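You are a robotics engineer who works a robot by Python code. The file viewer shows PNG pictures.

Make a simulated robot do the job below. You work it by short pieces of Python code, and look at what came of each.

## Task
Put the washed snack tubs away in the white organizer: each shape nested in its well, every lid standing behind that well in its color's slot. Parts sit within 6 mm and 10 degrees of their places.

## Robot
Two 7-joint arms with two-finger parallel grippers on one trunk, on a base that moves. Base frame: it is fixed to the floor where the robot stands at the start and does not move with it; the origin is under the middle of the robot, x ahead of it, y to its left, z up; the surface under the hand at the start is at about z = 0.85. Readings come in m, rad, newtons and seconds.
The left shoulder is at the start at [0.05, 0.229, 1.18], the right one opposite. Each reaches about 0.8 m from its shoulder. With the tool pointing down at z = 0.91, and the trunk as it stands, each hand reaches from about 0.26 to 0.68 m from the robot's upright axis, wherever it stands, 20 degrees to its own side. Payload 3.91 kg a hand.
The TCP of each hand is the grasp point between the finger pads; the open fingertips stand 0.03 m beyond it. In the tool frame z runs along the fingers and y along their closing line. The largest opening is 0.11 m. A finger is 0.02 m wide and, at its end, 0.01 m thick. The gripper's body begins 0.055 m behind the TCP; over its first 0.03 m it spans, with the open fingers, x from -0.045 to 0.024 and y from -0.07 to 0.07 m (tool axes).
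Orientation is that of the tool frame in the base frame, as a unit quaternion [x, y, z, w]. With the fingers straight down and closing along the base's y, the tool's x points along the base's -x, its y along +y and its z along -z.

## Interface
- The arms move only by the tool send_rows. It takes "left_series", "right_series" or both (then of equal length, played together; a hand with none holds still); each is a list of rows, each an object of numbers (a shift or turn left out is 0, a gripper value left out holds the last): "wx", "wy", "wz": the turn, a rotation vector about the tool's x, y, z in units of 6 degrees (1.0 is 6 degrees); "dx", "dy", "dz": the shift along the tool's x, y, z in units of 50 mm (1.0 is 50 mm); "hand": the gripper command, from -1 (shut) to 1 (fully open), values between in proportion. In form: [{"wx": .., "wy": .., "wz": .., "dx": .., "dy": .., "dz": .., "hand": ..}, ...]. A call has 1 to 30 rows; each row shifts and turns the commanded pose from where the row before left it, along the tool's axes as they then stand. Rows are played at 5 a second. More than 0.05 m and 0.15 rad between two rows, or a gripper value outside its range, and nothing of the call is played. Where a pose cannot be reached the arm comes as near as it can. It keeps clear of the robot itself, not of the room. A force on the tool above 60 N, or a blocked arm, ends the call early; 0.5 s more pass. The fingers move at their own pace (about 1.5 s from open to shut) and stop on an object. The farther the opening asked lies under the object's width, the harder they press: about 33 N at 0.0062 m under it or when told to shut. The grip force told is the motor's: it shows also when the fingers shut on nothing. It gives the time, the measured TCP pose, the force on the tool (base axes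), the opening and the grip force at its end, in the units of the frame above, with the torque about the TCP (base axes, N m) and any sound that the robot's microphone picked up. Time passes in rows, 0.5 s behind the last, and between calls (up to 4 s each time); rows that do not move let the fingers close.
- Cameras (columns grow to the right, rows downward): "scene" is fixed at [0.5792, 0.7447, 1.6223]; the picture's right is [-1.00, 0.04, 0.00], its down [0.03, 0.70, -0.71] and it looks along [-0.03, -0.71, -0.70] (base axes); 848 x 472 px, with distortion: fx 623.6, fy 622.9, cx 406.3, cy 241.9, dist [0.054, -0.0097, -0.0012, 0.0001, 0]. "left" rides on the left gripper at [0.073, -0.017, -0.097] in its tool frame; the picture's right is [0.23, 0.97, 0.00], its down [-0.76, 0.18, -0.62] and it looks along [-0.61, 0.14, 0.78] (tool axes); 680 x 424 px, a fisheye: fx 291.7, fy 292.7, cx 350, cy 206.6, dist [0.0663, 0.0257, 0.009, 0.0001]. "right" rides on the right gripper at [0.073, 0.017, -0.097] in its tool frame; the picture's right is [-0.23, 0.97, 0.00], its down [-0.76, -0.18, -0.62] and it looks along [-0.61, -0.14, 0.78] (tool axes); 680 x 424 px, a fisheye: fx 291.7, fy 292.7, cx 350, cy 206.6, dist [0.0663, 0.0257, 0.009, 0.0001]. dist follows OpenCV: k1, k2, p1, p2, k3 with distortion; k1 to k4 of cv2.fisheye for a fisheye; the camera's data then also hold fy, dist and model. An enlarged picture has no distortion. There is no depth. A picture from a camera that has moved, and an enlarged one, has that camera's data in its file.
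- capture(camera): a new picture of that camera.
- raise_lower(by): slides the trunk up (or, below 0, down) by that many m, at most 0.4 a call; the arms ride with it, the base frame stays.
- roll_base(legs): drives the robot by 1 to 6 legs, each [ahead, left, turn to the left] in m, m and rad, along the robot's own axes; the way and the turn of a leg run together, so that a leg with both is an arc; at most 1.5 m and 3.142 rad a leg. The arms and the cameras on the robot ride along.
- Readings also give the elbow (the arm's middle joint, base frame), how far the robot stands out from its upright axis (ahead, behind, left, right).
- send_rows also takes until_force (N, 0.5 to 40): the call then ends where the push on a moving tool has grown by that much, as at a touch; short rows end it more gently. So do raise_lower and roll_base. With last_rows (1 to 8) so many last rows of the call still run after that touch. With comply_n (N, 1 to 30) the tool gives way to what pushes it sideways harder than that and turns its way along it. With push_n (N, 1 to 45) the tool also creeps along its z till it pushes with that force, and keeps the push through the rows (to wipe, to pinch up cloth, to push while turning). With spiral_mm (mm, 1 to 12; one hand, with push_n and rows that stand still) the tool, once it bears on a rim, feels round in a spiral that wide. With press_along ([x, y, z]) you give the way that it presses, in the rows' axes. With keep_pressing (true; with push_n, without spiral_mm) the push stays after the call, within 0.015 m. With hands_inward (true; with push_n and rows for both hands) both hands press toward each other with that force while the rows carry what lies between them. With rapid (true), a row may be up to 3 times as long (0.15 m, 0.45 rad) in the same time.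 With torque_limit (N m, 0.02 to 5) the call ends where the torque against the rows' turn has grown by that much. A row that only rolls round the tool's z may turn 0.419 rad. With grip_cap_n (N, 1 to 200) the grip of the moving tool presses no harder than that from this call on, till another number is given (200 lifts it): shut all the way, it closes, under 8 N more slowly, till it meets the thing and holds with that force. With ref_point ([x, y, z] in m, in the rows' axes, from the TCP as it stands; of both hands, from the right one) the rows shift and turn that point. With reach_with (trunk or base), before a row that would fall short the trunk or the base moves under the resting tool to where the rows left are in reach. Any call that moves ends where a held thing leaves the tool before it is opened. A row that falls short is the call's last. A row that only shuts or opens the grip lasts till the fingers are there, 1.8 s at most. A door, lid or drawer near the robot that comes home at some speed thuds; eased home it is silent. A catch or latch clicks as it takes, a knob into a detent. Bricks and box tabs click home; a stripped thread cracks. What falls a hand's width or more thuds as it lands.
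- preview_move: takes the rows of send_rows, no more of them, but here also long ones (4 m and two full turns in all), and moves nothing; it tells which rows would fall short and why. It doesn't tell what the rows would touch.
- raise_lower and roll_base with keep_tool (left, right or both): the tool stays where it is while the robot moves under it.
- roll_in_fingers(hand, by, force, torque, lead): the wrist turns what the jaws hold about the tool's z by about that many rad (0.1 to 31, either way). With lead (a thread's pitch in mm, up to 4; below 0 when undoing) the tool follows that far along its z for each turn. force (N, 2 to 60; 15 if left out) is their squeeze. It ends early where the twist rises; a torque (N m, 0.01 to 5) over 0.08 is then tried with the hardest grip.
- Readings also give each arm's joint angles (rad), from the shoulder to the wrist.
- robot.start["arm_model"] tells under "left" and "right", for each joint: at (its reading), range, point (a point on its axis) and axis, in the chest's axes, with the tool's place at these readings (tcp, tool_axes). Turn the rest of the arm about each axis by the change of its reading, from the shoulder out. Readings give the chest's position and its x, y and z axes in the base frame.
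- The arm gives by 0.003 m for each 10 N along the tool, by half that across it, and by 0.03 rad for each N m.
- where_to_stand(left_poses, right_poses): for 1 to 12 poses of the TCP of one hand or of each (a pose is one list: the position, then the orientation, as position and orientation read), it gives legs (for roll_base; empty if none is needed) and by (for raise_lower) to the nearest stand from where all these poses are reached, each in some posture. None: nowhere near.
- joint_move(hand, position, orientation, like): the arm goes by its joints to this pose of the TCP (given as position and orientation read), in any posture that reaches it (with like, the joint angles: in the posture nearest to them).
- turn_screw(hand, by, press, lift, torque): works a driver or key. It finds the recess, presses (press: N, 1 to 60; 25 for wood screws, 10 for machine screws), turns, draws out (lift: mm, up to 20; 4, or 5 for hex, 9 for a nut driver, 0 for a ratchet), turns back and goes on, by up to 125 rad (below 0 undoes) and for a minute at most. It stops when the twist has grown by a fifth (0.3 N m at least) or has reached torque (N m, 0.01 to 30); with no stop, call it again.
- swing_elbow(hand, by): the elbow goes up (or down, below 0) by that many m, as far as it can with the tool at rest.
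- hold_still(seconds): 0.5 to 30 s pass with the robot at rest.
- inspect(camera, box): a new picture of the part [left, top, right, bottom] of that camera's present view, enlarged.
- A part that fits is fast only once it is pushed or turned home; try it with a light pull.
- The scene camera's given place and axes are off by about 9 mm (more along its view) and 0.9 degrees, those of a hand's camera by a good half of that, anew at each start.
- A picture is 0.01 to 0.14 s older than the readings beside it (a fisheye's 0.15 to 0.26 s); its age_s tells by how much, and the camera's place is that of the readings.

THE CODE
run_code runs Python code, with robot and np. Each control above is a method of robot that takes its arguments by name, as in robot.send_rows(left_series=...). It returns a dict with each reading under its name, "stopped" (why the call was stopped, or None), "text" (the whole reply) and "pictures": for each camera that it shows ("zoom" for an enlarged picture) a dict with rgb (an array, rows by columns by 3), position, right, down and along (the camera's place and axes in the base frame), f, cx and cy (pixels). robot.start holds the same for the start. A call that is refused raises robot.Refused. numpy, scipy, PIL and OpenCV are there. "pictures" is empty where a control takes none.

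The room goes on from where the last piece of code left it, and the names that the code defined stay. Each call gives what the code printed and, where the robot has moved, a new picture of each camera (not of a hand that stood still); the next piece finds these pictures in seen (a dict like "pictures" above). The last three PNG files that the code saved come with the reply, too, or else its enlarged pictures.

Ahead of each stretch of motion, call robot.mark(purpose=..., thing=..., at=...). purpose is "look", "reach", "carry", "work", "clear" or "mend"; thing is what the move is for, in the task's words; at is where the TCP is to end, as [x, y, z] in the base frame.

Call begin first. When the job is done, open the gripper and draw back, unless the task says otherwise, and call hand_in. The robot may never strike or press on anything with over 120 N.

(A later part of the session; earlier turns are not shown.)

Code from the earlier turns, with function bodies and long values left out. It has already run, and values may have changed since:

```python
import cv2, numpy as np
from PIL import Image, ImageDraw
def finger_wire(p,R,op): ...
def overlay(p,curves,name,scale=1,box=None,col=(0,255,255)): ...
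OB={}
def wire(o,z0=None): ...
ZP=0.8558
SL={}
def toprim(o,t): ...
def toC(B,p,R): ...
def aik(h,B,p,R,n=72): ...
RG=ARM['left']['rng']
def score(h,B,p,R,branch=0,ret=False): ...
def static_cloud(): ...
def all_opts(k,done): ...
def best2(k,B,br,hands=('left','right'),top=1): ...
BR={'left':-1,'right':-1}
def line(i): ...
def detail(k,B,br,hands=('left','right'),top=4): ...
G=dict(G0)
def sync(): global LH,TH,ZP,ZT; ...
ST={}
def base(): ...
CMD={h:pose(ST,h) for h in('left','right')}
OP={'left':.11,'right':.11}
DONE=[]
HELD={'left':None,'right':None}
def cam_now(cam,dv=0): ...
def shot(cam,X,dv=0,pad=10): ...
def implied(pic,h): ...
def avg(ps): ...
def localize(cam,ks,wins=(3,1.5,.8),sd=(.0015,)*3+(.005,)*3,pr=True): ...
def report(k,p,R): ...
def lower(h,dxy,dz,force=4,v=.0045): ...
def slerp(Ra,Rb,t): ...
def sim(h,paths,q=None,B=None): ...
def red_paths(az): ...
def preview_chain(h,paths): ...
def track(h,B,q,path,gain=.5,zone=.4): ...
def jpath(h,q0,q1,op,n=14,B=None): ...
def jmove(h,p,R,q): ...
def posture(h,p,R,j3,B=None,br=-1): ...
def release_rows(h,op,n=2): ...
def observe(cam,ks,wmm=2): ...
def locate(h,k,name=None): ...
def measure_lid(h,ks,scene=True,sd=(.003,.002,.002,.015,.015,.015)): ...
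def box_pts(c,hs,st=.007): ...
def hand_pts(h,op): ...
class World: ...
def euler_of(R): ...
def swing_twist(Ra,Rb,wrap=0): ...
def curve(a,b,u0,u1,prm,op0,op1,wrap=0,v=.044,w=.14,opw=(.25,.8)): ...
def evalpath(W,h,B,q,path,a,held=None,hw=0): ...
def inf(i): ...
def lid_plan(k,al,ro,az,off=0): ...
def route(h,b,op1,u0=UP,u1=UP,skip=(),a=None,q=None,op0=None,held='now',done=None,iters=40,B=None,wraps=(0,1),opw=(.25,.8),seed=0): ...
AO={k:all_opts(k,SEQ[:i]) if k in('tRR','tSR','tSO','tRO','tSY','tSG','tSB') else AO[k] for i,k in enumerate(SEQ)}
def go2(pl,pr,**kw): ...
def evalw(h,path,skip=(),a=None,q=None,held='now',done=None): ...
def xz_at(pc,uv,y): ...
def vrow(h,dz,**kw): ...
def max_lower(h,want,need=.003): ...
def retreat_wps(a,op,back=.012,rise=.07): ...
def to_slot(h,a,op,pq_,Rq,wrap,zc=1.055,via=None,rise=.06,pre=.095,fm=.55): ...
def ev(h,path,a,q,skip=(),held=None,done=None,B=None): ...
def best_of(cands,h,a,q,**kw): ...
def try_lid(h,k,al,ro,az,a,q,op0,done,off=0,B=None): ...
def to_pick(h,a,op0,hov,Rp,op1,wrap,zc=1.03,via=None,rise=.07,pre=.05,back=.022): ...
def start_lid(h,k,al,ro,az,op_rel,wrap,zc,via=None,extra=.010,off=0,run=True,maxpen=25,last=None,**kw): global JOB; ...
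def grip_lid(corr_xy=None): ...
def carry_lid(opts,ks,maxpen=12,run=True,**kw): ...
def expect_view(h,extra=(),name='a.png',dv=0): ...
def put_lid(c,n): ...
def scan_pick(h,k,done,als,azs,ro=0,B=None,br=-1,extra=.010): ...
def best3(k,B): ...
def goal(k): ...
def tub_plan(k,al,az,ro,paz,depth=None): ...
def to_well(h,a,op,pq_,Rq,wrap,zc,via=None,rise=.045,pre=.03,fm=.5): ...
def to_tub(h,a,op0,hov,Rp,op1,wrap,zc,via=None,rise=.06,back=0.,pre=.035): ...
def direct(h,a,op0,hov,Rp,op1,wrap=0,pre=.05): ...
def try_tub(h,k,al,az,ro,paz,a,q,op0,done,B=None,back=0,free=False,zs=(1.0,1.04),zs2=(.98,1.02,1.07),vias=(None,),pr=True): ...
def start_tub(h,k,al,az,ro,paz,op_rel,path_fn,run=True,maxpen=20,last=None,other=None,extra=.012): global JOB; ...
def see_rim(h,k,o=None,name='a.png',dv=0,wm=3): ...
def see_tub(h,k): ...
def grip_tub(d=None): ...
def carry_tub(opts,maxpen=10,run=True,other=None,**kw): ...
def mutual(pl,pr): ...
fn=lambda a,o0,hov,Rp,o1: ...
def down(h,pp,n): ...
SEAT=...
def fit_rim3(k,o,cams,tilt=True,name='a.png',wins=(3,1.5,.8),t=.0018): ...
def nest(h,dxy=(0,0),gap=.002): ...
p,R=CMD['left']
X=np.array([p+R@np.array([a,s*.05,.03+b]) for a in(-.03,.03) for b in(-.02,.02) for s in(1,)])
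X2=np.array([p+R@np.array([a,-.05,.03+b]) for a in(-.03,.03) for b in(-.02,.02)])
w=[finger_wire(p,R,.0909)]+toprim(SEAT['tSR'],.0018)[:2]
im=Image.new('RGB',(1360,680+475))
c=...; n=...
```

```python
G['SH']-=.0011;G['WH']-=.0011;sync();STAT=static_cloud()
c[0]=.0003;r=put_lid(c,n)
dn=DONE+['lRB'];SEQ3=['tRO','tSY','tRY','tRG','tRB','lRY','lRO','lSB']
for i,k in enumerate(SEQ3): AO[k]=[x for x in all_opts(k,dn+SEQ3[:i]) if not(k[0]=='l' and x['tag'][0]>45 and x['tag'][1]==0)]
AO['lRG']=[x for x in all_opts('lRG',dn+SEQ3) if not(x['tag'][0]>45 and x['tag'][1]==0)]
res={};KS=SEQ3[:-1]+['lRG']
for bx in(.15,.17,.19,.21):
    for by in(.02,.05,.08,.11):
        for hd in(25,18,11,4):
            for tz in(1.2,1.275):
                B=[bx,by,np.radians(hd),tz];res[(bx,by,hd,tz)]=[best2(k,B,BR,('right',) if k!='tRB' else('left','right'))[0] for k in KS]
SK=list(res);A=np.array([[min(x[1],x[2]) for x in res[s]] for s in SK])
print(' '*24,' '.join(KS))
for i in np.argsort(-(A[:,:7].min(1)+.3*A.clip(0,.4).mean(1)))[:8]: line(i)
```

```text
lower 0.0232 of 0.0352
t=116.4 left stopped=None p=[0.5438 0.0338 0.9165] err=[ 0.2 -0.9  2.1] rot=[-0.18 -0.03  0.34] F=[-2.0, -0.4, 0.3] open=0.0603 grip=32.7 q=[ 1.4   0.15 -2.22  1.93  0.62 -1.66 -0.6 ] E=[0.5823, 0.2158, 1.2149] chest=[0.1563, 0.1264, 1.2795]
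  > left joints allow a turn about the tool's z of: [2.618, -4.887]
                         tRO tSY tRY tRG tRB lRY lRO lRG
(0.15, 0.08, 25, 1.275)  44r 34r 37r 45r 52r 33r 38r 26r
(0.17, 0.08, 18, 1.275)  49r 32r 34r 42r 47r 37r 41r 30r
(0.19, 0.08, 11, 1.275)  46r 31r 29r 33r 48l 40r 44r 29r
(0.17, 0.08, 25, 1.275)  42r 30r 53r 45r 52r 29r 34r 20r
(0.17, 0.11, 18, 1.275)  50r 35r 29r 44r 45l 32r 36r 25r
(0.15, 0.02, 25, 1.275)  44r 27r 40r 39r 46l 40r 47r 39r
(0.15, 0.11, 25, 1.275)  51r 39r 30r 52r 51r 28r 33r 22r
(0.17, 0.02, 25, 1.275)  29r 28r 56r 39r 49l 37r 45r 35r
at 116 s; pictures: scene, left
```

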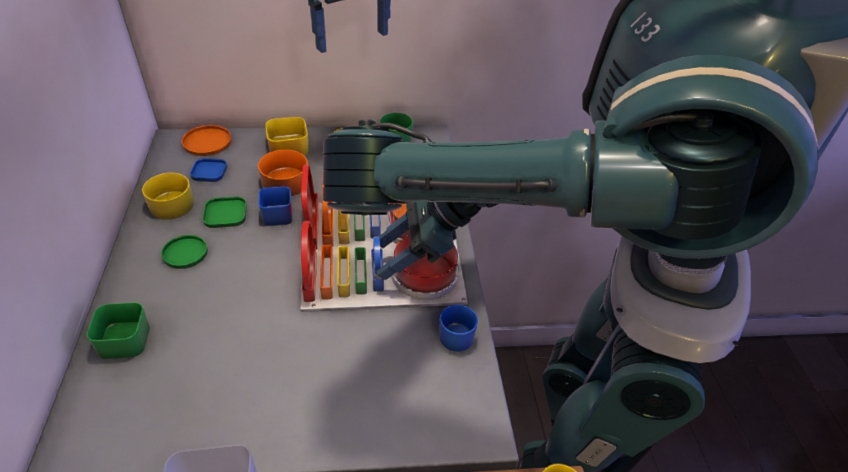

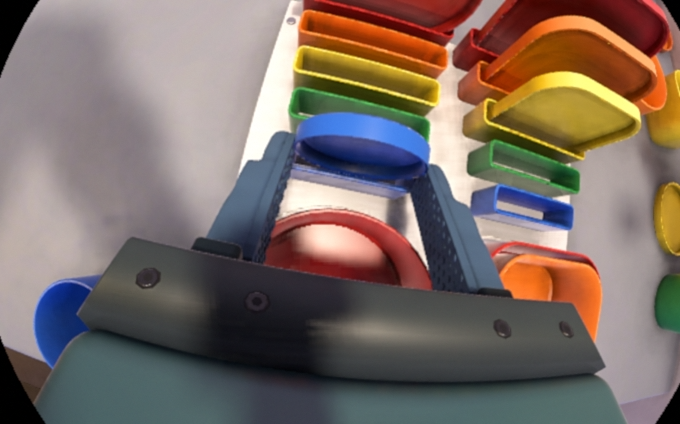

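```python
BB=[.175,.08,np.radians(17),1.275]
for k in KS: detail(k,BB,BR,('right',),3)
print('normal wrist')
for k in KS: detail(k,BB,{'left':-1,'right':1},('right',),2)
```

```text
tRO right (20, 0, -90, -135) m 0.47/0.50 clr body 40/fin1 28 turn 44 [ 1.5  1.  -2.   1.4  1.3 -1.3  2.4] [ 1.5  0.5 -2.   2.   1.6 -1.3 -2.2] [ 0.54 -0.31  1.25] [ 0.59 -0.18  1.24]
tRO right (30, 0, -90, -135) m 0.51/0.53 clr body 22/fin-1 26 turn 44 [ 1.3  0.9 -1.8  1.4  1.1 -1.5  2.5] [ 1.4  0.5 -2.   1.9  1.7 -1.5 -2.3] [ 0.54 -0.3   1.22] [ 0.59 -0.16  1.23]
tRO right (20, 0, 135, -180) m 0.43/0.46 clr tip-1 14/fin1 26 turn 46 [ 1.4  1.  -2.   1.   2.1 -1.2 -2.2] [ 1.5  0.7 -2.   2.1  1.6 -1.1 -1.6] [ 0.53 -0.32  1.24] [ 0.58 -0.24  1.24]
tSY right (30, 0, -80, 180) m 0.39/0.30 clr tip-1 40/cam 22 turn 99 [ 0.6 -0.   0.9  1.4 -0.9 -1.4  0.8] [ 1.6  1.1 -2.2  2.1  1.8 -1.2 -2. ] [ 0.48 -0.08  1.03] [ 0.52 -0.33  1.26]
tSY right (30, 0, -80, -90) m 0.39/0.22 clr tip-1 40/fin1 26 turn 9 [ 0.6 -0.   0.9  1.4 -0.9 -1.4  0.8] [ 1.6  0.7 -2.3  2.3  1.3 -1.5 -2.8] [ 0.48 -0.08  1.03] [ 0.58 -0.23  1.26]
tSY right (30, 0, 10, 180) m 0.51/0.30 clr rail 30/cam 22 turn 171 [ 1.4  0.1  2.   1.5 -0.8 -1.2 -1.8] [ 1.6  1.1 -2.2  2.1  1.8 -1.2 -2. ] [ 0.59 -0.09  1.2 ] [ 0.52 -0.33  1.26]
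tRY right (30, 0, 0, -135) m 0.37/0.53 clr tip-1 41/fin-1 26 turn 134 [ 0.8  0.4 -0.   0.7  0.2 -1.1  0. ] [ 1.5  0.5 -2.   1.9  1.7 -1.5 -2.3] [ 0.54 -0.17  1.1 ] [ 0.6  -0.16  1.23]
tRY right (30, 0, 0, 135) m 0.37/0.40 clr tip-1 41/fin-1 26 turn 136 [ 0.8  0.4 -0.   0.7  0.2 -1.1  0. ] [ 1.4  1.  -2.   2.1  1.7 -0.8 -1.1] [ 0.54 -0.17  1.1 ] [ 0.54 -0.3   1.24]
tRY right (30, 0, 0, -180) m 0.37/0.59 clr tip-1 41/fin1 26 turn 179 [ 0.8  0.4 -0.   0.7  0.2 -1.1  0. ] [ 1.4  0.7 -1.9  1.9  1.8 -1.3 -1.8] [ 0.54 -0.17  1.1 ] [ 0.57 -0.24  1.22]
tRG right (20, 0, -135, -135) m 0.40/0.48 clr tip1 32/fin1 28 turn 1 [ 1.5  0.   2.1  1.9 -1.5 -0.8  0.8] [ 1.5  0.6 -2.   2.   1.6 -1.3 -2.2] [ 0.59 -0.05  1.24] [ 0.59 -0.19  1.25]
tRG right (20, 0, -135, -180) m 0.40/0.44 clr tip1 32/fin1 28 turn 44 [ 1.5  0.   2.1  1.9 -1.5 -0.8  0.8] [ 1.6  0.7 -2.1  2.1  1.7 -1.1 -1.6] [ 0.59 -0.05  1.24] [ 0.58 -0.23  1.27]
tRG right (20, 0, -90, -135) m 0.36/0.48 clr tip1 27/fin1 28 turn 44 [ 1.5 -0.   2.2  2.1 -1.  -0.8 -0.4] [ 1.5  0.6 -2.   2.   1.6 -1.3 -2.2] [ 0.59 -0.04  1.24] [ 0.59 -0.19  1.25]
tRB right (20, 0, -135, -135) m 0.55/0.47 clr tip1 35/fin1 28 turn 1 [ 1.3  0.2 -1.9  1.7  1.6 -1.4 -2.1] [ 1.5  0.6 -2.   2.   1.6 -1.4 -2.2] [ 0.58 -0.06  1.19] [ 0.59 -0.19  1.25]
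tRB right (30, 0, -135, -135) m 0.47/0.52 clr tip1 36/fin-1 26 turn 1 [ 1.3  0.1 -1.9  1.5  1.8 -1.5 -2.2] [ 1.5  0.5 -2.   1.9  1.8 -1.5 -2.3] [ 0.58 -0.04  1.19] [ 0.6  -0.16  1.24]
tRB right (30, 0, -135, -180) m 0.47/0.57 clr tip1 36/fin-1 26 turn 44 [ 1.3  0.1 -1.9  1.5  1.8 -1.5 -2.2] [ 1.4  0.7 -1.9  1.9  1.8 -1.3 -1.8] [ 0.58 -0.04  1.19] [ 0.57 -0.24  1.23]
lRY right (45, 0, -135, 0) m 0.37/0.37 clr fin-1 18/side 8 turn 98 [ 1.3 -0.   2.1  1.2 -2.4 -1.   1.9] [ 1.3  0.6 -2.1  2.1  0.2 -1.6 -0.9] [ 0.58 -0.05  1.18] [ 0.58 -0.21  1.19]
lRY right (45, 0, -60, 0) m 0.39/0.37 clr fin1 18/side 8 turn 138 [-0.4  0.6  0.2  1.9 -0.2 -1.4  1.4] [ 1.3  0.6 -2.1  2.1  0.2 -1.6 -0.9] [ 0.25 -0.31  1.03] [ 0.58 -0.21  1.19]
lRY right (45, 0, -45, 0) m 0.43/0.37 clr fin1 18/side 8 turn 148 [-0.6  0.5  0.3  2.  -0.1 -1.2  1.2] [ 1.3  0.6 -2.1  2.1  0.2 -1.6 -0.9] [ 0.22 -0.32  1.04] [ 0.58 -0.21  1.19]
lRO right (45, 0, -30, 0) m 0.42/0.42 clr fin1 16/fin1 8 turn 158 [ 0.6  0.6  0.1  0.8  0.  -0.7  0.6] [ 1.3  0.6 -2.1  2.1  0.3 -1.5 -1. ] [ 0.49 -0.24  1.07] [ 0.58 -0.21  1.2 ]
lRO right (50, 180, -30, 0) m 0.47/0.42 clr fin-1 14/fin-1 7 turn 158 [ 0.5  0.5  0.1  0.8 -0.1 -0.7 -2.5] [ 1.4  0.6 -2.1  2.1  0.4 -1.4  2.1] [ 0.48 -0.24  1.05] [ 0.58 -0.22  1.21]
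lRO right (45, 0, -15, 0) m 0.43/0.42 clr tip1 7/fin1 8 turn 169 [ 0.5  0.6  0.1  0.8  0.4 -0.7  0.1] [ 1.3  0.6 -2.1  2.1  0.3 -1.5 -1. ] [ 0.48 -0.26  1.07] [ 0.58 -0.21  1.2 ]
lRG right (50, 180, 45, 0) m 0.58/0.31 clr fin1 16/cam 13 turn 149 [ 1.   0.8 -1.5  0.9  2.2 -0.3  2.2] [ 1.4  0.6 -2.2  2.2  0.3 -1.5  2.3] [ 0.54 -0.26  1.14] [ 0.58 -0.19  1.21]
lRG right (50, 180, -30, 0) m 0.55/0.31 clr fin-1 16/cam 13 turn 158 [ 1.2  0.4 -1.9  0.9  0.6 -1.1 -1.2] [ 1.4  0.6 -2.2  2.2  0.3 -1.5  2.3] [ 0.58 -0.14  1.17] [ 0.58 -0.19  1.21]
lRG right (50, 180, 30, 0) m 0.76/0.31 clr fin1 16/cam 13 turn 159 [ 1.1  0.8 -1.8  1.1  0.6 -0.2 -2.2] [ 1.4  0.6 -2.2  2.2  0.3 -1.5  2.3] [ 0.55 -0.26  1.17] [ 0.58 -0.19  1.21]
normal wrist
tRO right (20, 0, -135, -135) m 0.58/0.50 clr tip1 19/fin1 28 turn 1 [ 1.4  0.9 -1.9  1.2 -1.6  1.4 -0.2] [ 1.5  0.5 -2.   2.  -1.6  1.3  0.9] [ 0.55 -0.29  1.23] [ 0.59 -0.18  1.24]
tRO right (30, 0, -135, -135) m 0.48/0.53 clr tip1 20/fin-1 26 turn 1 [ 1.4  0.8 -2.1  1.  -1.5  1.5 -0.3] [ 1.4  0.5 -2.   1.9 -1.4  1.5  0.9] [ 0.57 -0.25  1.23] [ 0.59 -0.16  1.23]
tSY right (30, 0, -80, -90) m 0.39/0.25 clr tip-1 40/fin1 26 turn 9 [ 0.6 -0.   0.9  1.4  2.3  1.4 -2.4] [ 1.6  0.7 -2.3  2.3 -1.9  1.5  0.4] [ 0.48 -0.08  1.03] [ 0.58 -0.23  1.26]
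tSY right (30, 0, -80, 180) m 0.39/0.30 clr tip-1 40/cam 22 turn 99 [ 0.6 -0.   0.9  1.4  2.3  1.4 -2.4] [ 1.6  1.1 -2.2  2.1 -1.3  1.2  1.1] [ 0.48 -0.08  1.03] [ 0.52 -0.33  1.26]
tRY right (30, 0, 0, -90) m 0.37/0.44 clr tip-1 41/fin1 18 turn 89 [ 1.1 -0.   1.3  0.7  2.3  0.9  2.6] [ 1.5  0.3 -2.1  2.  -1.6  1.6  0.4] [ 0.56 -0.06  1.15] [ 0.6  -0.11  1.25]
tRY right (30, 0, 0, -135) m 0.37/0.53 clr tip-1 41/fin-1 26 turn 134 [ 1.1 -0.   1.3  0.7  2.3  0.9  2.6] [ 1.5  0.5 -2.   1.9 -1.4  1.5  0.9] [ 0.56 -0.06  1.15] [ 0.6  -0.16  1.23]
tRG right (20, 0, -135, -135) m 0.40/0.48 clr tip1 32/fin1 28 turn 1 [ 1.5  0.   2.1  1.9  1.6  0.8 -2.4] [ 1.5  0.6 -2.   2.  -1.5  1.3  1. ] [ 0.59 -0.05  1.24] [ 0.59 -0.19  1.25]
tRG right (20, 0, -135, -180) m 0.40/0.44 clr tip1 32/fin1 28 turn 44 [ 1.5  0.   2.1  1.9  1.6  0.8 -2.4] [ 1.6  0.7 -2.1  2.1 -1.4  1.1  1.5] [ 0.59 -0.05  1.24] [ 0.58 -0.23  1.27]
tRB right (20, 0, -135, -135) m 0.55/0.47 clr tip1 35/fin1 28 turn 1 [ 1.3  0.2 -1.9  1.7 -1.6  1.4  1.1] [ 1.5  0.6 -2.   2.  -1.5  1.4  1. ] [ 0.58 -0.06  1.19] [ 0.59 -0.19  1.25]
tRB right (30, 0, -135, -135) m 0.47/0.52 clr tip1 36/fin-1 26 turn 1 [ 1.3  0.1 -1.9  1.5 -1.4  1.5  0.9] [ 1.5  0.5 -2.   1.9 -1.4  1.5  0.9] [ 0.58 -0.04  1.19] [ 0.6  -0.16  1.24]
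lRY right (45, 0, -135, 0) m 0.39/0.09 clr fin-1 18/side 8 turn 98 [ 1.3  0.   2.2  1.2  0.6  1.  -1.2] [ 1.5  0.4 -2.4  2.1 -2.8  1.5  2.5] [ 0.58 -0.05  1.19] [ 0.6  -0.15  1.25]
lRY right (45, 0, -120, 0) m 0.31/0.09 clr fin-1 18/side 8 turn 104 [ 1.4 -0.1  2.2  1.4  0.6  0.7 -1.4] [ 1.5  0.4 -2.4  2.1 -2.8  1.5  2.5] [ 0.57 -0.02  1.2 ] [ 0.6  -0.15  1.25]
lRO right (35, 0, -30, 0) m 0.20/0.19 clr tip-1 17/rail 8 turn 158 [ 1.3  0.8 -2.3  0.6 -1.4  0.4 -2.3] [ 0.1  0.6 -0.9  2.1  2.7  1.4  1.3] [ 0.56 -0.26  1.2 ] [ 0.38 -0.25  1.01]
lRO right (35, 0, -15, 0) m 0.22/0.19 clr tip1 10/rail 8 turn 169 [1.  0.4 1.3 0.6 2.6 0.8 2.6] [ 0.1  0.6 -0.9  2.1  2.7  1.4  1.3] [ 0.55 -0.17  1.12] [ 0.38 -0.25  1.01]
lRG right (50, 180, 60, 0) m 0.26/0.13 clr fin-1 17/cam 13 turn 139 [ 0.7  0.4 -0.   0.6 -2.   1.  -1.4] [ 1.5  0.5 -2.4  2.2 -2.7  1.5 -0.7] [ 0.52 -0.17  1.07] [ 0.6  -0.16  1.24]
lRG right (50, 180, -45, 0) m 0.20/0.13 clr fin-1 16/cam 13 turn 148 [ 0.8 -0.1  0.   0.5  2.2  1.1  1.5] [ 1.5  0.5 -2.4  2.2 -2.7  1.5 -0.7] [ 0.51 -0.03  1.08] [ 0.6  -0.16  1.24]
at 116 s; pictures: none, as the robot has not moved
```

```python
_score0=score
def score(h,B,p,R,branch=0,ret=False):
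    Q,E=aik(h,B,p,R)
    if not len(Q): return (-1,None,None) if ret else -1
    mg=np.minimum(Q-RG[:,0],RG[:,1]-Q);mg[:,3]=np.minimum(RG[3,1]-Q[:,3],(Q[:,3]-.35))
    mg=mg.min(1);mg=np.minimum(mg,(E[:,1]+.365)*8);mg=np.minimum(mg,(E[:,2]-.98)*8);mg=np.minimum(mg,-.5-Q[:,2]+.3)
    Wc=toC(B,np.array(p)-.19*R[:,2],R)[0]
    if abs(Wc[1])<.22: mg=np.minimum(mg,(Wc[0]-.21)*8)
    if branch: mg=np.where(Q[:,5]*branch>0,mg,-1)
    i=mg.argmax();return (mg[i],Q[i],E[i]) if ret else mg[i]
SEQ3=['tRO','tRY','lRO','lSB','lRG','lSG','tSY','lRY','tSG','tSB','tRG','tRB']
for i,k in enumerate(SEQ3): AO[k]=[x for x in all_opts(k,dn+SEQ3[:i]) if not(k[0]=='l' and x['tag'][0]>45 and x['tag'][1]==0)]
print({k:len(AO[k]) for k in SEQ3});res={}
for bx in(.13,.16,.19,.22):
    for by in(0.,.04,.08,.12,.16):
        for hd in(25,15,5,-5,-15,-25):
            for tz in(1.13,1.2,1.275):
                B=[bx,by,np.radians(hd),tz];res[(bx,by,hd,tz)]=[best2(k,B,BR)[0] for k in SEQ3]
SK=list(res);A=np.array([[min(x[1],x[2]) for x in res[s]] for s in SK])
print(' '*24,' '.join(SEQ3))
for i in np.argsort(-(A[:,:3].min(1)+.5*A.clip(0,.3).mean(1)))[:7]: line(i)
print()
for i in np.argsort(-(A[:,4:].min(1)+.5*A[:,3:].clip(0,.35).mean(1)))[:10]: line(i)
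print()
for i in np.argsort(-A[:,3])[:5]: line(i)
```

```text
{'tRO': 320, 'tRY': 256, 'lRO': 64, 'lSB': 4, 'lRG': 141, 'lSG': 26, 'tSY': 48, 'lRY': 20, 'tSG': 72, 'tSB': 32, 'tRG': 208, 'tRB': 336}
                         tRO tRY lRO lSB lRG lSG tSY lRY tSG tSB tRG tRB
(0.16, 0.04, 25, 1.275)  42r 49r 43r  9r 32r 26r  4r 32r  0l 19r  0r 49r
(0.19, 0.08, 15, 1.275)  48r 44r 41r  8r 24r 25r 17r 35r  0l 26r  0r 45r
(0.19, 0.04, 15, 1.275)  40r 45r 47r  0r 32r  0r 10r 23r  0l 23r  0r 53l
(0.16, 0.08, 25, 1.275)  52r 47r 37r  7r 25r 24r 19r 30r  0l 25r  0r 53r
(0.22, 0.08, 5, 1.275)   42r 37r 45r  0r 12r  0r 25r 32r  0l 24r  0r 44l
(0.13, 0.0, 25, 1.2)     38r 40r 40r  0r 32r  8r  0r 11r  0l  7r  0r 49l
(0.22, 0.04, 5, 1.275)   40r 37r 42r  0r 15r  0r 19r 18r  0l 25r  0r 45r

(0.22, 0.16, -25, 1.13)  55r  0l  0l  4r 38l 23l 44r 34r 52l 36r 27r 46r
(0.16, 0.0, -25, 1.275)  52l  0l  0l  0l 27l 24l 28r 29l 30l 50l 33l 30l
(0.19, 0.12, -25, 1.13)  43r  0l  0l  0l 28l 34l 40r 35r 47l 37l 19r 41r
(0.19, 0.04, -25, 1.275) 46r  0l  0l  0l 23l 24l 28r 33r 36l 51l 20r 28l
(0.16, 0.04, -25, 1.2)   39r  0l  0l  0l 20l 29l 31r 29r 42l 46l 23l 21l
(0.13, 0.0, -25, 1.2)    49l  0l  0l  0l 18l 28l 30r 23l 32l 45l 39l 24l
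(0.13, 0.04, -25, 1.13)  42r  0l  0l  0l 16l 28l 30r 24r 39l 46l 26l 22l
(0.16, 0.08, -25, 1.13)  50r  0l  0l  0l 20l 23l 38r 37r 40l 50l 15r 31r
(0.22, 0.08, -25, 1.275) 53r  0l  0l  0l 15l 25l 29r 34r 39l 46l 14r 29l
(0.22, 0.16, -25, 1.2)   50r  0l  0l  0l 39l 12l 49r 43r 52l 32r 28r 47r

(0.13, 0.0, -5, 1.13)    41r  0l  0l 29r 24l  0l 23r 21r  0l 21r  0l 40l
(0.16, 0.0, -5, 1.2)     45r  0l  7r 29r 32l  0l 21r 24r  0l 30r  0l 43l
(0.19, 0.0, -15, 1.2)    31r  0l  0l 29r 15l 19l 25r 25r 55l 46l 13l 21r
(0.16, 0.0, 5, 1.275)    43r  0l 17r 28r 22r  0l 27r 30r  0l 25r  0r 49l
(0.19, 0.08, -5, 1.275)  48r  0l  0l 27r 28r  0l 37r 37r  0l 36r  4r 45l
at 116 s; pictures: none, as the robot has not moved
```

```python
import inspect
import time
r=robot.capture(camera='scene');Image.fromarray(r['pictures']['scene']['rgb']).resize((1696,944),Image.LANCZOS).save('a.png')
```

```text
at 116 s; pictures: a.png
```

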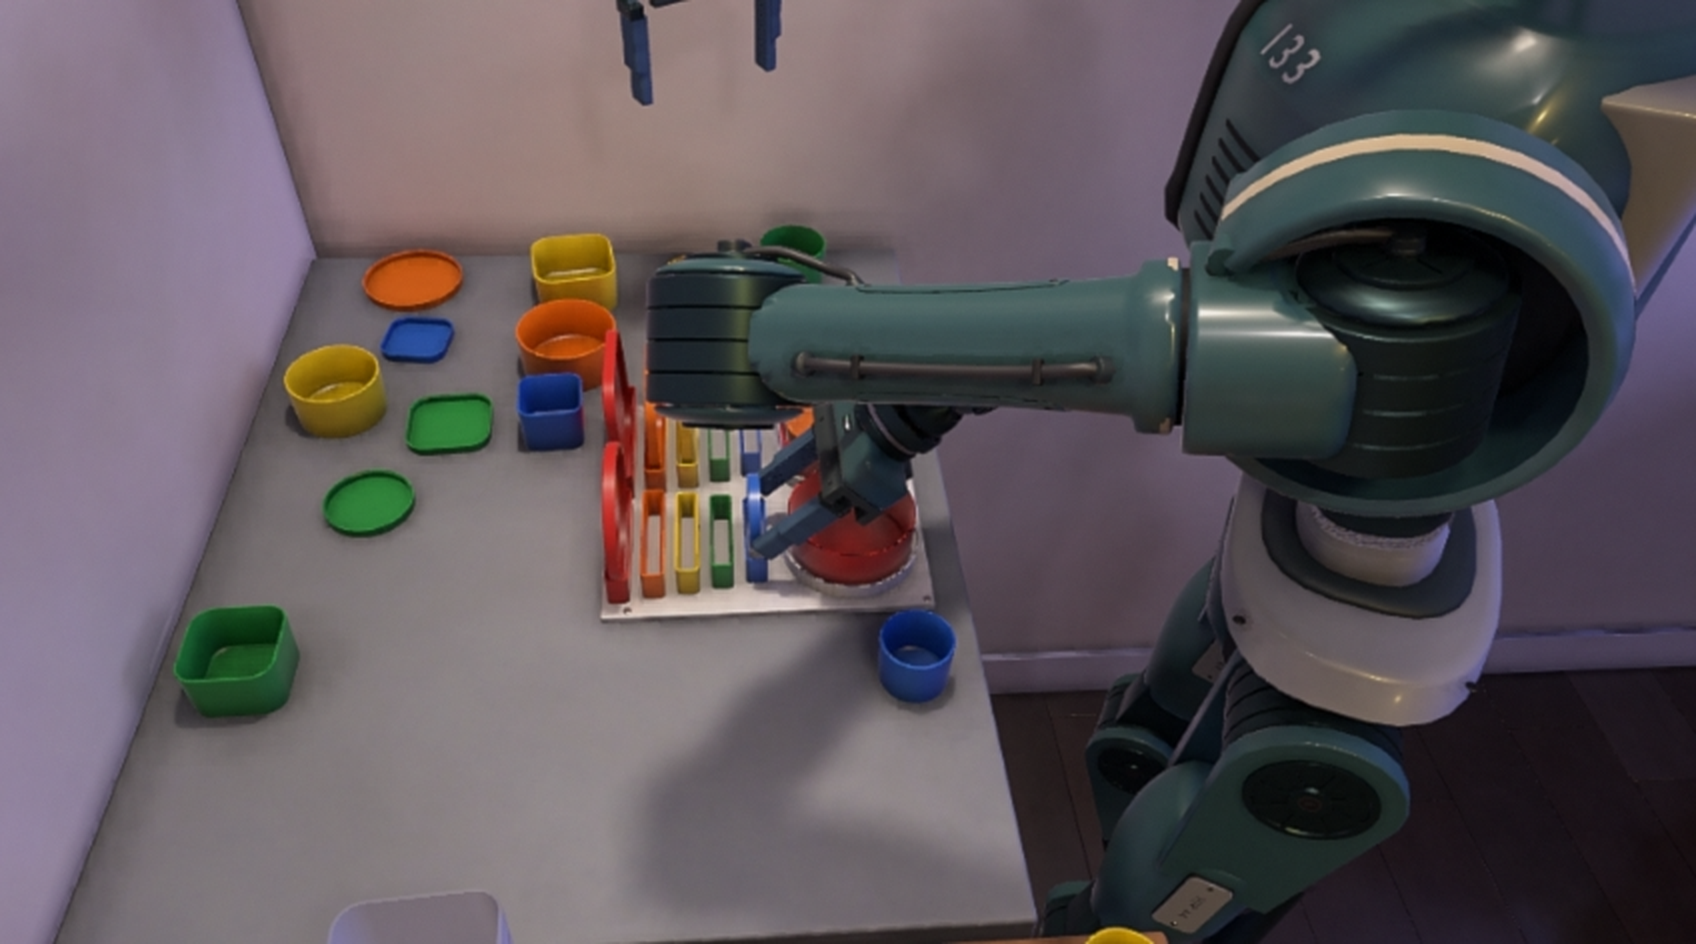

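```python
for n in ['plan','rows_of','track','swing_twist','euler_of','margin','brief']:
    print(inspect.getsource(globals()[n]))
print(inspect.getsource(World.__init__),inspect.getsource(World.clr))
print(DONE,HELD['left'][0],OP,CMD['left'][0],base(),RG)
print({k:(round(v['x'],3),round(v['y'],3),round(v['w'],4)) for k,v in OB.items()})
print({k:(round(v['x'],4),round(v['y'],4),round(v['w'],4),round(v['l'],4),round(v['h'],4)) for k,v in SL.items()})
print({k:v for k,v in ST.items() if k!='text'})
```

```text
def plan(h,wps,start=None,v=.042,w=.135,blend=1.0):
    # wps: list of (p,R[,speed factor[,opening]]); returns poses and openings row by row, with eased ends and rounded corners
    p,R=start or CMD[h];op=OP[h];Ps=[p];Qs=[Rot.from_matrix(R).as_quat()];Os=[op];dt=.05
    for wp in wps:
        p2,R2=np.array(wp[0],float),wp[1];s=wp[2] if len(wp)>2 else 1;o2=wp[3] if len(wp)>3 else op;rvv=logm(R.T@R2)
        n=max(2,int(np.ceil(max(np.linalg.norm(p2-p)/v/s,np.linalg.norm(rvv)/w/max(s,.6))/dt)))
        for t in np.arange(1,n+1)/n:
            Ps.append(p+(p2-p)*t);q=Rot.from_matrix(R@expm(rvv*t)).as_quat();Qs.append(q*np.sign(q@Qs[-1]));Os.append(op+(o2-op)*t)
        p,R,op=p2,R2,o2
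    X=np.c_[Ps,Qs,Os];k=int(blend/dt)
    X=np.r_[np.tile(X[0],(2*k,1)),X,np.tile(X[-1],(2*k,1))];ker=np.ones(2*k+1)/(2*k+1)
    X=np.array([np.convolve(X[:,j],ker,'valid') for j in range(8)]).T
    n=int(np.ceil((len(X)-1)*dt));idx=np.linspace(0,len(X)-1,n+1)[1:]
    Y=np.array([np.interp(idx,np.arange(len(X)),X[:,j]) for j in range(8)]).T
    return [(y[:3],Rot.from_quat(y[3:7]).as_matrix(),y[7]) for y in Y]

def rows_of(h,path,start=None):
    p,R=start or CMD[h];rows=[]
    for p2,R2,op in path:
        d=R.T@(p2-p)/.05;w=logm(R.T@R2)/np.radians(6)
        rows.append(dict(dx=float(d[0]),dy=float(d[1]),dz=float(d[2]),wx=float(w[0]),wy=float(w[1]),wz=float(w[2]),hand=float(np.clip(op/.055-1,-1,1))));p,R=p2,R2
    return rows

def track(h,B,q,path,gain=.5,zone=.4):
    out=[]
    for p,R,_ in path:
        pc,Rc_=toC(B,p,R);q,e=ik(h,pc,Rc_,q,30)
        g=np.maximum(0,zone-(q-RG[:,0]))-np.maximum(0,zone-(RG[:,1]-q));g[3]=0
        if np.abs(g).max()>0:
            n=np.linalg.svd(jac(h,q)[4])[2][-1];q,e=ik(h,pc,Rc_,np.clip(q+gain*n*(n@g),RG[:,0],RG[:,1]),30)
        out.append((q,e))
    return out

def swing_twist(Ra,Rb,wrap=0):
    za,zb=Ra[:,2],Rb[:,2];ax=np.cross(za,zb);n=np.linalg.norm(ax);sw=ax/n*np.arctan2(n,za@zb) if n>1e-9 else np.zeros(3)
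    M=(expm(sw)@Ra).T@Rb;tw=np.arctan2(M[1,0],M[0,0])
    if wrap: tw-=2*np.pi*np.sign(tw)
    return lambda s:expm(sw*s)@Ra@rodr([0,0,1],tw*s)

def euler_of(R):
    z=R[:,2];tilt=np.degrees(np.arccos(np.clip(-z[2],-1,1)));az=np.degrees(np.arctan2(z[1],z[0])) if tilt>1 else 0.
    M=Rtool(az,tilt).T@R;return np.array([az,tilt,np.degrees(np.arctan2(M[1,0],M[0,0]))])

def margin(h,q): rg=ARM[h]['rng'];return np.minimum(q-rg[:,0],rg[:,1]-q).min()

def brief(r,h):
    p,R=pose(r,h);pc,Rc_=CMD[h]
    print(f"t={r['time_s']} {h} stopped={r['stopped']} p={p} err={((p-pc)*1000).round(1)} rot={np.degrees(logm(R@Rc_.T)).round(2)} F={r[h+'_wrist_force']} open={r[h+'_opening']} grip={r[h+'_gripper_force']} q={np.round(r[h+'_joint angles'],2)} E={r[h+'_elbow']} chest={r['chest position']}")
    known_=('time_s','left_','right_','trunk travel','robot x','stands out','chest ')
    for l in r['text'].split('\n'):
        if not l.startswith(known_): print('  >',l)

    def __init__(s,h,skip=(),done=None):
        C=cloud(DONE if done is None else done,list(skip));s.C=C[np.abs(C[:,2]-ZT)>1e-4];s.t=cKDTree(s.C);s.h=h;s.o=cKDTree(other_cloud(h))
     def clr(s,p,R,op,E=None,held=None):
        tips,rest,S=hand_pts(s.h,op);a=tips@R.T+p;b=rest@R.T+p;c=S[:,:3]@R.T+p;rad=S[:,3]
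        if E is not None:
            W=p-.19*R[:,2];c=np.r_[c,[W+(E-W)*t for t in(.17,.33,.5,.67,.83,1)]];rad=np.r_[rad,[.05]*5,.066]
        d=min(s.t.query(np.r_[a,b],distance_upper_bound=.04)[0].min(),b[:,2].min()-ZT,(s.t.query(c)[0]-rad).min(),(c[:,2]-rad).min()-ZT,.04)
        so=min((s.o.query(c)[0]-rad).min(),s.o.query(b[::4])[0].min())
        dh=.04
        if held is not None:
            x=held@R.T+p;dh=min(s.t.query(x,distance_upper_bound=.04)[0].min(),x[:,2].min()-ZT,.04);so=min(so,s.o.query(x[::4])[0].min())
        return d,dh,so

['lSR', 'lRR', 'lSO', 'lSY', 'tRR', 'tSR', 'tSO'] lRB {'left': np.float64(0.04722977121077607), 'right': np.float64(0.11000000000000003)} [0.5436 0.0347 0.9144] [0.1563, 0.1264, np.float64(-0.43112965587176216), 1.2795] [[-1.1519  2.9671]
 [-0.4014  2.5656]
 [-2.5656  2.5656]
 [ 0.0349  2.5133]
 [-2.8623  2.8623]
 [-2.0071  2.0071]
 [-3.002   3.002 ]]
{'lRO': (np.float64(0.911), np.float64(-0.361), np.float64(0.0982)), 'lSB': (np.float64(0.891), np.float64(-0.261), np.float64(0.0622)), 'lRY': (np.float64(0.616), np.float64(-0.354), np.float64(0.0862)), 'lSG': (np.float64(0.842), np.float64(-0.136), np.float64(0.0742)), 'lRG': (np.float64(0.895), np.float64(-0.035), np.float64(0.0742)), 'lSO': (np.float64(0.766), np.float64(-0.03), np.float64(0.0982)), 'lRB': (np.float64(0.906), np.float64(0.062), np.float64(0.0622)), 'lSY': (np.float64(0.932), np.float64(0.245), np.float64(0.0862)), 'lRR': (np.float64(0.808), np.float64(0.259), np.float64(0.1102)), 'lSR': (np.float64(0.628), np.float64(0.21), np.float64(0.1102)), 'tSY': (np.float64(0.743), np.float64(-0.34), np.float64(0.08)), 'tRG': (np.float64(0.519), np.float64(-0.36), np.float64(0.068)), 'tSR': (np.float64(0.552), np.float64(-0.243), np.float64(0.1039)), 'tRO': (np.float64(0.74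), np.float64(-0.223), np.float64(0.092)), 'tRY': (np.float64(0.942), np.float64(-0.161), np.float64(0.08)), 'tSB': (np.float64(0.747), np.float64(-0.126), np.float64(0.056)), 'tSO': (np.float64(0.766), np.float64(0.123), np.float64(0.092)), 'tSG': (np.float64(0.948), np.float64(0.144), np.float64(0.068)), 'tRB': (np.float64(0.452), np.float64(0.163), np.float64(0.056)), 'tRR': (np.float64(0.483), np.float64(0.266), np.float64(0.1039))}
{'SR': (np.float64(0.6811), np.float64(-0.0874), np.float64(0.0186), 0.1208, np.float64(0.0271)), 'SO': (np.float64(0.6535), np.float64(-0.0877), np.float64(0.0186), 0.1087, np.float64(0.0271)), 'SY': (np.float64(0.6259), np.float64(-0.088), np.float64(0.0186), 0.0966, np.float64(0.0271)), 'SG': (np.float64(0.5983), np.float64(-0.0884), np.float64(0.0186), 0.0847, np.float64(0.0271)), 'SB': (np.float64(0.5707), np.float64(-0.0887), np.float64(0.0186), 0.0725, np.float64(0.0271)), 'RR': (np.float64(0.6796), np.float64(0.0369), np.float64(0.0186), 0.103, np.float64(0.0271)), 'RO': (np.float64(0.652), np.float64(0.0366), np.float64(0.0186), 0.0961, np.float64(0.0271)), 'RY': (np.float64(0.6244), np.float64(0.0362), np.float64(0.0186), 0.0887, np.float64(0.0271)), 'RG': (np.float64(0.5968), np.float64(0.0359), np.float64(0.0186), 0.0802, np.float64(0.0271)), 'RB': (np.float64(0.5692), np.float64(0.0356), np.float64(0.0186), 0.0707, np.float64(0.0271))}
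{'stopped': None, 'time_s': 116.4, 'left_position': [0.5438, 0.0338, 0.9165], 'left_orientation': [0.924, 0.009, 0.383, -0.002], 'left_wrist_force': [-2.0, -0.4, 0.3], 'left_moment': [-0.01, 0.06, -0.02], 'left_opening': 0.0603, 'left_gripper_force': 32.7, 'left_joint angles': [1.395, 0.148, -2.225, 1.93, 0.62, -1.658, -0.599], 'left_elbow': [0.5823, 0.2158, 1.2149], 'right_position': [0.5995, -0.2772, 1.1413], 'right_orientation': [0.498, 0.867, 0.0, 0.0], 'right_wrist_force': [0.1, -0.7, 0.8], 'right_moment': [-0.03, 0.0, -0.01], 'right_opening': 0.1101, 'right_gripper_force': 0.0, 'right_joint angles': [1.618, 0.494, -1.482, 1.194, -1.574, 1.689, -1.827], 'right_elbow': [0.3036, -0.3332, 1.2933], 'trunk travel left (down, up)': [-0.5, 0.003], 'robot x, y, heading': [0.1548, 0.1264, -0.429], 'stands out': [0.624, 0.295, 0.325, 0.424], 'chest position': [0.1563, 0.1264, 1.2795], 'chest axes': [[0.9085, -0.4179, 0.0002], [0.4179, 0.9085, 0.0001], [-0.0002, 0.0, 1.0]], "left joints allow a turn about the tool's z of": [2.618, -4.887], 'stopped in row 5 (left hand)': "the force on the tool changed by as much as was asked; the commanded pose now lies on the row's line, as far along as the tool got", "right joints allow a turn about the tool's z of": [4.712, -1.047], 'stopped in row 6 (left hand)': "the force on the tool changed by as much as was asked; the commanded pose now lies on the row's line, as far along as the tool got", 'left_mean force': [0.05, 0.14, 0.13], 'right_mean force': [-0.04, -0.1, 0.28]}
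at 116 s; pictures: none, as the robot has not moved
```

```python
REM=['lRO','lRY','lRG','lSG','lSB','tRO','tRY','tRG','tRB','tSY','tSG','tSB']
print({k:len(AO[k]) for k in AO})
def table(B):
    s=[]
    for k in REM:
        o=best2(k,B,{'left':-1,'right':-1},top=1)
        if not o: s.append(f'{k} --');continue
        v,b,a,x=o[0];s.append(f"{k} {min(a,b)*100:3.0f}{x['h'][0]}")
    print(np.round([B[0],B[1],np.degrees(B[2]),B[3]],3).tolist(),' '.join(s))
t0=time.time()
for hd in(15,5,-5,-15,-25):
    for bx,by in((.19,.08),(.22,.08),(.22,.03)):
        table([bx,by,np.radians(hd),1.275])
print(time.time()-t0)
```

```text
{'lSR': 16, 'lRR': 96, 'lSO': 27, 'lSY': 42, 'lRG': 141, 'lRB': 98, 'tRR': 336, 'tSR': 72, 'tSO': 72, 'tRO': 320, 'tSY': 48, 'tSG': 72, 'tSB': 32, 'tRY': 256, 'tRG': 208, 'tRB': 336, 'lRO': 64, 'lRY': 20, 'lSG': 26, 'lSB': 4}
[0.19, 0.08, 15.0, 1.275] lRO  42r lRY  36r lRG  24r lSG  26r lSB   9r tRO  48r tRY  45r tRG -39r tRB  46r tSY  18r tSG -100l tSB  27r
[0.22, 0.08, 15.0, 1.275] lRO  33r lRY  22r lRG   1r lSG  10r lSB -45r tRO  38r tRY  42r tRG -50r tRB  44l tSY   6r tSG -100l tSB  19r
[0.22, 0.03, 15.0, 1.275] lRO  45r lRY  10r lRG  11r lSG -13r lSB -35r tRO  29r tRY  42r tRG -41r tRB  44l tSY  -1r tSG -100l tSB  17r
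[0.19, 0.08, 5.0, 1.275] lRO  28r lRY  35r lRG  37r lSG -100l lSB   7r tRO  45r tRY -100l tRG -12r tRB  45l tSY  31r tSG -100l tSB  17r
[0.22, 0.08, 5.0, 1.275] lRO  46r lRY  32r lRG  13r lSG -24r lSB -17r tRO  43r tRY  38r tRG -15r tRB  44l tSY  26r tSG -100l tSB  25r
[0.22, 0.03, 5.0, 1.275] lRO  44r lRY  18r lRG  16r lSG -28r lSB -13r tRO  39r tRY  37r tRG -19r tRB  46r tSY  19r tSG -100l tSB  28r
[0.19, 0.08, -5.0, 1.275] lRO -100l lRY  38r lRG  29r lSG -100l lSB  28r tRO  48r tRY -100l tRG   5r tRB  46l tSY  37r tSG -100l tSB  36r
[0.22, 0.08, -5.0, 1.275] lRO  20r lRY  36r lRG  19r lSG -100l lSB   7r tRO  44r tRY -100l tRG  -2r tRB  47r tSY  32r tSG -100l tSB  20r
[0.22, 0.03, -5.0, 1.275] lRO  36r lRY  29r lRG  16l lSG -100l lSB   4r tRO  41r tRY -100l tRG  -2r tRB  44l tSY  27r tSG  15l tSB  24r
[0.19, 0.08, -15.0, 1.275] lRO -100l lRY  43r lRG  36l lSG -100l lSB -100l tRO  42r tRY -100l tRG  13r tRB  49l tSY  35r tSG  15l tSB  26r
[0.22, 0.08, -15.0, 1.275] lRO -100l lRY  36r lRG  20l lSG -100l lSB  24r tRO  51r tRY -100l tRG  12r tRB  42l tSY  39r tSG  49l tSB  38r
[0.22, 0.03, -15.0, 1.275] lRO -100l lRY  31r lRG  10l lSG   8l lSB  15r tRO  41r tRY -100l tRG   1r tRB  32l tSY  29r tSG  58l tSB  34l
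[0.19, 0.08, -25.0, 1.275] lRO -100l lRY  41r lRG  35l lSG -100l lSB -100l tRO  48r tRY -100l tRG  17r tRB  36l tSY  37r tSG  43l tSB  45l
[0.22, 0.08, -25.0, 1.275] lRO -100l lRY  35r lRG  15l lSG  25l lSB -100l tRO  54r tRY -100l tRG  15r tRB  30l tSY  29r tSG  40l tSB  46l
[0.22, 0.03, -25.0, 1.275] lRO -100l lRY  18r lRG  -2l lSG  37l lSB -100l tRO  45r tRY -100l tRG  19l tRB  20l tSY  34r tSG  45l tSB  50l
6.584397554397583
at 116 s; pictures: none, as the robot has not moved
```

```python
ORD=['tSY','tRO','tRY','lRO','lRY','lRG','lSG','lSB','tRG','tSG','tSB','tRB']
dn=DONE+['lRB'];t0=time.time()
for i,k in enumerate(ORD): AO[k]=all_opts(k,dn+ORD[:i])
print({k:len(AO[k]) for k in ORD},time.time()-t0)
table(base())
def mg(k,B,hands=('left','right')):
    o=best2(k,B,{'left':-1,'right':-1},hands,top=1)
    return (min(o[0][1],o[0][2]),o[0][3]['h'][0],o[0][0]) if o else (-1,'-',-1)
resC=[]
for bx in(.19,.22):
  for by in(.0,.04,.08,.12,.16):
    for hd in(-10,-17,-24,-31):
      for z in(1.14,1.21,1.275):
        B=[bx,by,np.radians(hd),z];d={}
        for k in('tRG','tSG','lSB','lSG','lRG'): d[k]=mg(k,B)
        resC.append((B,d))
print(time.time()-t0)
def pr(B,d): print(np.round([B[0],B[1],np.degrees(B[2]),B[3]],3).tolist(),' '.join(f"{k} {v[0]*100:3.0f}{v[1]}" for k,v in d.items()))
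for ks in(('tRG','tSG','lSB'),('tRG','tSG','lSG'),('tRG','tSG'),('tRG','tSG','lSB','lSG')):
    print(ks)
    for B,d in sorted(resC,key=lambda x:-min(x[1][k][0] for k in ks))[:6]: pr(B,d)
```

```text
{'tSY': 48, 'tRO': 320, 'tRY': 256, 'lRO': 84, 'lRY': 26, 'lRG': 162, 'lSG': 21, 'lSB': 8, 'tRG': 208, 'tSG': 72, 'tSB': 32, 'tRB': 336} 66.05996108055115
[0.156, 0.126, -24.702, 1.28] lRO -100l lRY  46r lRG  18l lSG -100l lSB -100l tRO  41r tRY -100l tRG  38r tRB  54l tSY -100l tSG  -5l tSB   7r
83.49389839172363
('tRG', 'tSG', 'lSB')
[0.22, 0.04, -31.0, 1.14] tRG  30l tSG  47l lSB  26l lSG  34l lRG  -7l
[0.19, 0.0, -31.0, 1.14] tRG  26l tSG  45l lSB  20l lSG  24l lRG -14l
[0.19, 0.0, -31.0, 1.21] tRG  31l tSG  48l lSB  20l lSG  33l lRG  -3l
[0.22, 0.04, -24.0, 1.14] tRG  19l tSG  40l lSB  20r lSG  42l lRG   1l
[0.19, 0.0, -17.0, 1.21] tRG  18l tSG  60l lSB  21r lSG  26l lRG  15l
[0.19, 0.0, -17.0, 1.14] tRG  18l tSG  34l lSB  27r lSG  41l lRG   4l
('tRG', 'tSG', 'lSG')
[0.19, 0.04, -31.0, 1.14] tRG  37l tSG  40l lSB   3l lSG  37l lRG  -3l
[0.19, 0.04, -31.0, 1.21] tRG  36l tSG  44l lSB -100l lSG  38l lRG   9l
[0.19, 0.16, -31.0, 1.14] tRG  38r tSG  56l lSB -100l lSG  36l lRG  35l
[0.19, 0.0, -31.0, 1.275] tRG  39l tSG  47l lSB -100l lSG  34l lRG  -3l
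[0.19, 0.0, -24.0, 1.21] tRG  34l tSG  40l lSB -100l lSG  38l lRG   7l
[0.22, 0.04, -31.0, 1.21] tRG  34l tSG  38l lSB  -4l lSG  36l lRG  -7l
('tRG', 'tSG')
[0.19, 0.16, -31.0, 1.275] tRG  43r tSG  56l lSB -100l lSG -100l lRG  38l
[0.19, 0.12, -31.0, 1.275] tRG  44r tSG  42l lSB -100l lSG -100l lRG  34l
[0.22, 0.16, -31.0, 1.275] tRG  41r tSG  56l lSB -100l lSG  -5l lRG  34l
[0.22, 0.12, -31.0, 1.275] tRG  42r tSG  40l lSB -100l lSG  31l lRG  26l
[0.19, 0.16, -31.0, 1.21] tRG  39r tSG  47l lSB -100l lSG   4l lRG  37l
[0.19, 0.0, -31.0, 1.275] tRG  39l tSG  47l lSB -100l lSG  34l lRG  -3l
('tRG', 'tSG', 'lSB', 'lSG')
[0.22, 0.04, -31.0, 1.14] tRG  30l tSG  47l lSB  26l lSG  34l lRG  -7l
[0.19, 0.0, -31.0, 1.14] tRG  26l tSG  45l lSB  20l lSG  24l lRG -14l
[0.19, 0.0, -31.0, 1.21] tRG  31l tSG  48l lSB  20l lSG  33l lRG  -3l
[0.22, 0.04, -24.0, 1.14] tRG  19l tSG  40l lSB  20r lSG  42l lRG   1l
[0.19, 0.0, -17.0, 1.21] tRG  18l tSG  60l lSB  21r lSG  26l lRG  15l
[0.19, 0.0, -17.0, 1.14] tRG  18l tSG  34l lSB  27r lSG  41l lRG   4l
at 116 s; pictures: none, as the robot has not moved
```

```python
def half(k,B,h,which):
    seen_={};b=-1
    for x in AO[k]:
        if x['h']!=h: continue
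        p,R=(x['pp'],x['Rp']) if which=='p' else (x['pq'],x['Rq']);key=(p.round(4).tobytes(),R.round(3).tobytes())
        if key not in seen_: seen_[key]=score(h,B,p,R,-1)
        b=max(b,seen_[key])
    return b
resB=[]
for bx in(.15,.17,.19,.21):
  for by in(.02,.06,.10,.14):
    for hd in(8,14,20,27):
      for z in(1.2,1.275):
        B=[bx,by,np.radians(hd),z];d={}
        d['tRY']=mg('tRY',B,('right',))
        if d['tRY'][0]<.2: continue
        for k in('tSY','tRO','lRO','lRY','lRG','lSG','lSB'): d[k]=mg(k,B,('right',))
        d['pSB']=(half('lSB',B,'right','p'),'r');resB.append((B,d))
for ks in(('tRY','tRO','lRO','lSG','pSB'),('tRY','tRO','lRO','lSG','lSB'),('tRY','tRO','lRO','lSG','lRG','lRY','tSY')):
    print(ks)
    for B,d in sorted(resB,key=lambda x:-min(x[1][k][0] for k in ks))[:6]: pr(B,d)
resC=[]
for bx in(.19,.205,.22):
  for by in(.06,.09,.12,.15):
    for hd in(-20,-25,-31):
      for z in(1.21,1.275):
        B=[bx,by,np.radians(hd),z];d={}
        for k in('tSY','tRG','tSG','tSB','tRB','lSG','lRG','lRY'): d[k]=mg(k,B)
        d['qSB']=(half('lSB',B,'right','q'),'r');resC.append((B,d))
for ks in(('tSY','tRG','tSG','tSB','tRB','qSB'),('tSY','tRG','tSG','tSB','tRB','qSB','lRG','lSG')):
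    print(ks)
    for B,d in sorted(resC,key=lambda x:-min(x[1][k][0] for k in ks))[:6]: pr(B,d)
```

```text
('tRY', 'tRO', 'lRO', 'lSG', 'pSB')
[0.15, 0.14, 27.0, 1.275] tRY  30r tSY  43r tRO  45r lRO  23r lRY  25r lRG  18r lSG  22r lSB -31r pSB  69r
[0.21, 0.14, 8.0, 1.275] tRY  30r tSY  34r tRO  50r lRO  34r lRY  29r lRG  11r lSG  21r lSB   9r pSB  61r
[0.17, 0.14, 20.0, 1.275] tRY  31r tSY  39r tRO  49r lRO  28r lRY  25r lRG  14r lSG  21r lSB   9r pSB  71r
[0.19, 0.14, 14.0, 1.275] tRY  34r tSY  36r tRO  50r lRO  32r lRY  27r lRG  14r lSG  21r lSB   9r pSB  65r
[0.15, 0.06, 27.0, 1.275] tRY  45r tSY  16r tRO  50r lRO  40r lRY  34r lRG  28r lSG  21r lSB   8r pSB  42r
[0.17, 0.1, 20.0, 1.275] tRY  40r tSY  27r tRO  51r lRO  36r lRY  31r lRG  25r lSG  21r lSB   8r pSB  50r
('tRY', 'tRO', 'lRO', 'lSG', 'lSB')
[0.17, 0.06, 20.0, 1.275] tRY  43r tSY  13r tRO  47r lRO  43r lRY  36r lRG  32r lSG  14r lSB  10r pSB  35r
[0.21, 0.14, 8.0, 1.275] tRY  30r tSY  34r tRO  50r lRO  34r lRY  29r lRG  11r lSG  21r lSB   9r pSB  61r
[0.17, 0.14, 20.0, 1.275] tRY  31r tSY  39r tRO  49r lRO  28r lRY  25r lRG  14r lSG  21r lSB   9r pSB  71r
[0.19, 0.14, 14.0, 1.275] tRY  34r tSY  36r tRO  50r lRO  32r lRY  27r lRG  14r lSG  21r lSB   9r pSB  65r
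[0.19, 0.1, 14.0, 1.275] tRY  40r tSY  21r tRO  45r lRO  38r lRY  33r lRG  22r lSG  20r lSB   9r pSB  44r
[0.15, 0.06, 27.0, 1.275] tRY  45r tSY  16r tRO  50r lRO  40r lRY  34r lRG  28r lSG  21r lSB   8r pSB  42r
('tRY', 'tRO', 'lRO', 'lSG', 'lRG', 'lRY', 'tSY')
[0.17, 0.1, 20.0, 1.275] tRY  40r tSY  27r tRO  51r lRO  36r lRY  31r lRG  25r lSG  21r lSB   8r pSB  50r
[0.19, 0.1, 14.0, 1.275] tRY  40r tSY  21r tRO  45r lRO  38r lRY  33r lRG  22r lSG  20r lSB   9r pSB  44r
[0.15, 0.1, 27.0, 1.275] tRY  41r tSY  32r tRO  51r lRO  33r lRY  28r lRG  22r lSG  20r lSB   8r pSB  59r
[0.15, 0.14, 27.0, 1.275] tRY  30r tSY  43r tRO  45r lRO  23r lRY  25r lRG  18r lSG  22r lSB -31r pSB  69r
[0.15, 0.06, 27.0, 1.275] tRY  45r tSY  16r tRO  50r lRO  40r lRY  34r lRG  28r lSG  21r lSB   8r pSB  42r
[0.17, 0.14, 20.0, 1.275] tRY  31r tSY  39r tRO  49r lRO  28r lRY  25r lRG  14r lSG  21r lSB   9r pSB  71r
('tSY', 'tRG', 'tSG', 'tSB', 'tRB', 'qSB')
[0.22, 0.15, -31.0, 1.21] tSY  34r tRG  35r tSG  55l tSB  34l tRB  35r lSG  32l lRG  35l lRY  48r qSB  33r
[0.22, 0.15, -25.0, 1.275] tSY  39r tRG  32r tSG  61l tSB  42r tRB  47l lSG -100l lRG  37l lRY  48r qSB  40r
[0.19, 0.15, -25.0, 1.21] tSY  31r tRG  30r tSG  56l tSB  55r tRB  52r lSG -100l lRG  41l lRY  45r qSB  35r
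[0.205, 0.15, -20.0, 1.275] tSY  45r tRG  29r tSG  32l tSB  41r tRB  47r lSG -100l lRG  32l lRY  49r qSB  38r
[0.205, 0.15, -25.0, 1.21] tSY  45r tRG  29r tSG  54l tSB  55r tRB  43r lSG -100l lRG  39l lRY  46r qSB  30r
[0.205, 0.09, -31.0, 1.275] tSY  28r tRG  34r tSG  47l tSB  53l tRB  28l lSG  32l lRG  24l lRY  33r qSB  41r
('tSY', 'tRG', 'tSG', 'tSB', 'tRB', 'qSB', 'lRG', 'lSG')
[0.22, 0.15, -31.0, 1.21] tSY  34r tRG  35r tSG  55l tSB  34l tRB  35r lSG  32l lRG  35l lRY  48r qSB  33r
[0.22, 0.12, -31.0, 1.275] tSY  26r tRG  42r tSG  40l tSB  42l tRB  32l lSG  31l lRG  26l lRY  35r qSB  47r
[0.205, 0.12, -31.0, 1.21] tSY  29r tRG  26r tSG  42l tSB  48l tRB  26r lSG  39l lRG  30l lRY  45r qSB  30r
[0.205, 0.09, -31.0, 1.275] tSY  28r tRG  34r tSG  47l tSB  53l tRB  28l lSG  32l lRG  24l lRY  33r qSB  41r
[0.19, 0.06, -31.0, 1.275] tSY  24r tRG  30r tSG  47l tSB  56l tRB  25l lSG  32l lRG  22l lRY  29r qSB  37r
[0.205, 0.12, -25.0, 1.21] tSY  50r tRG  18r tSG  51l tSB  34l tRB  34r lSG  21l lRG  37l lRY  41r qSB  27r
at 116 s; pictures: none, as the robot has not moved
```

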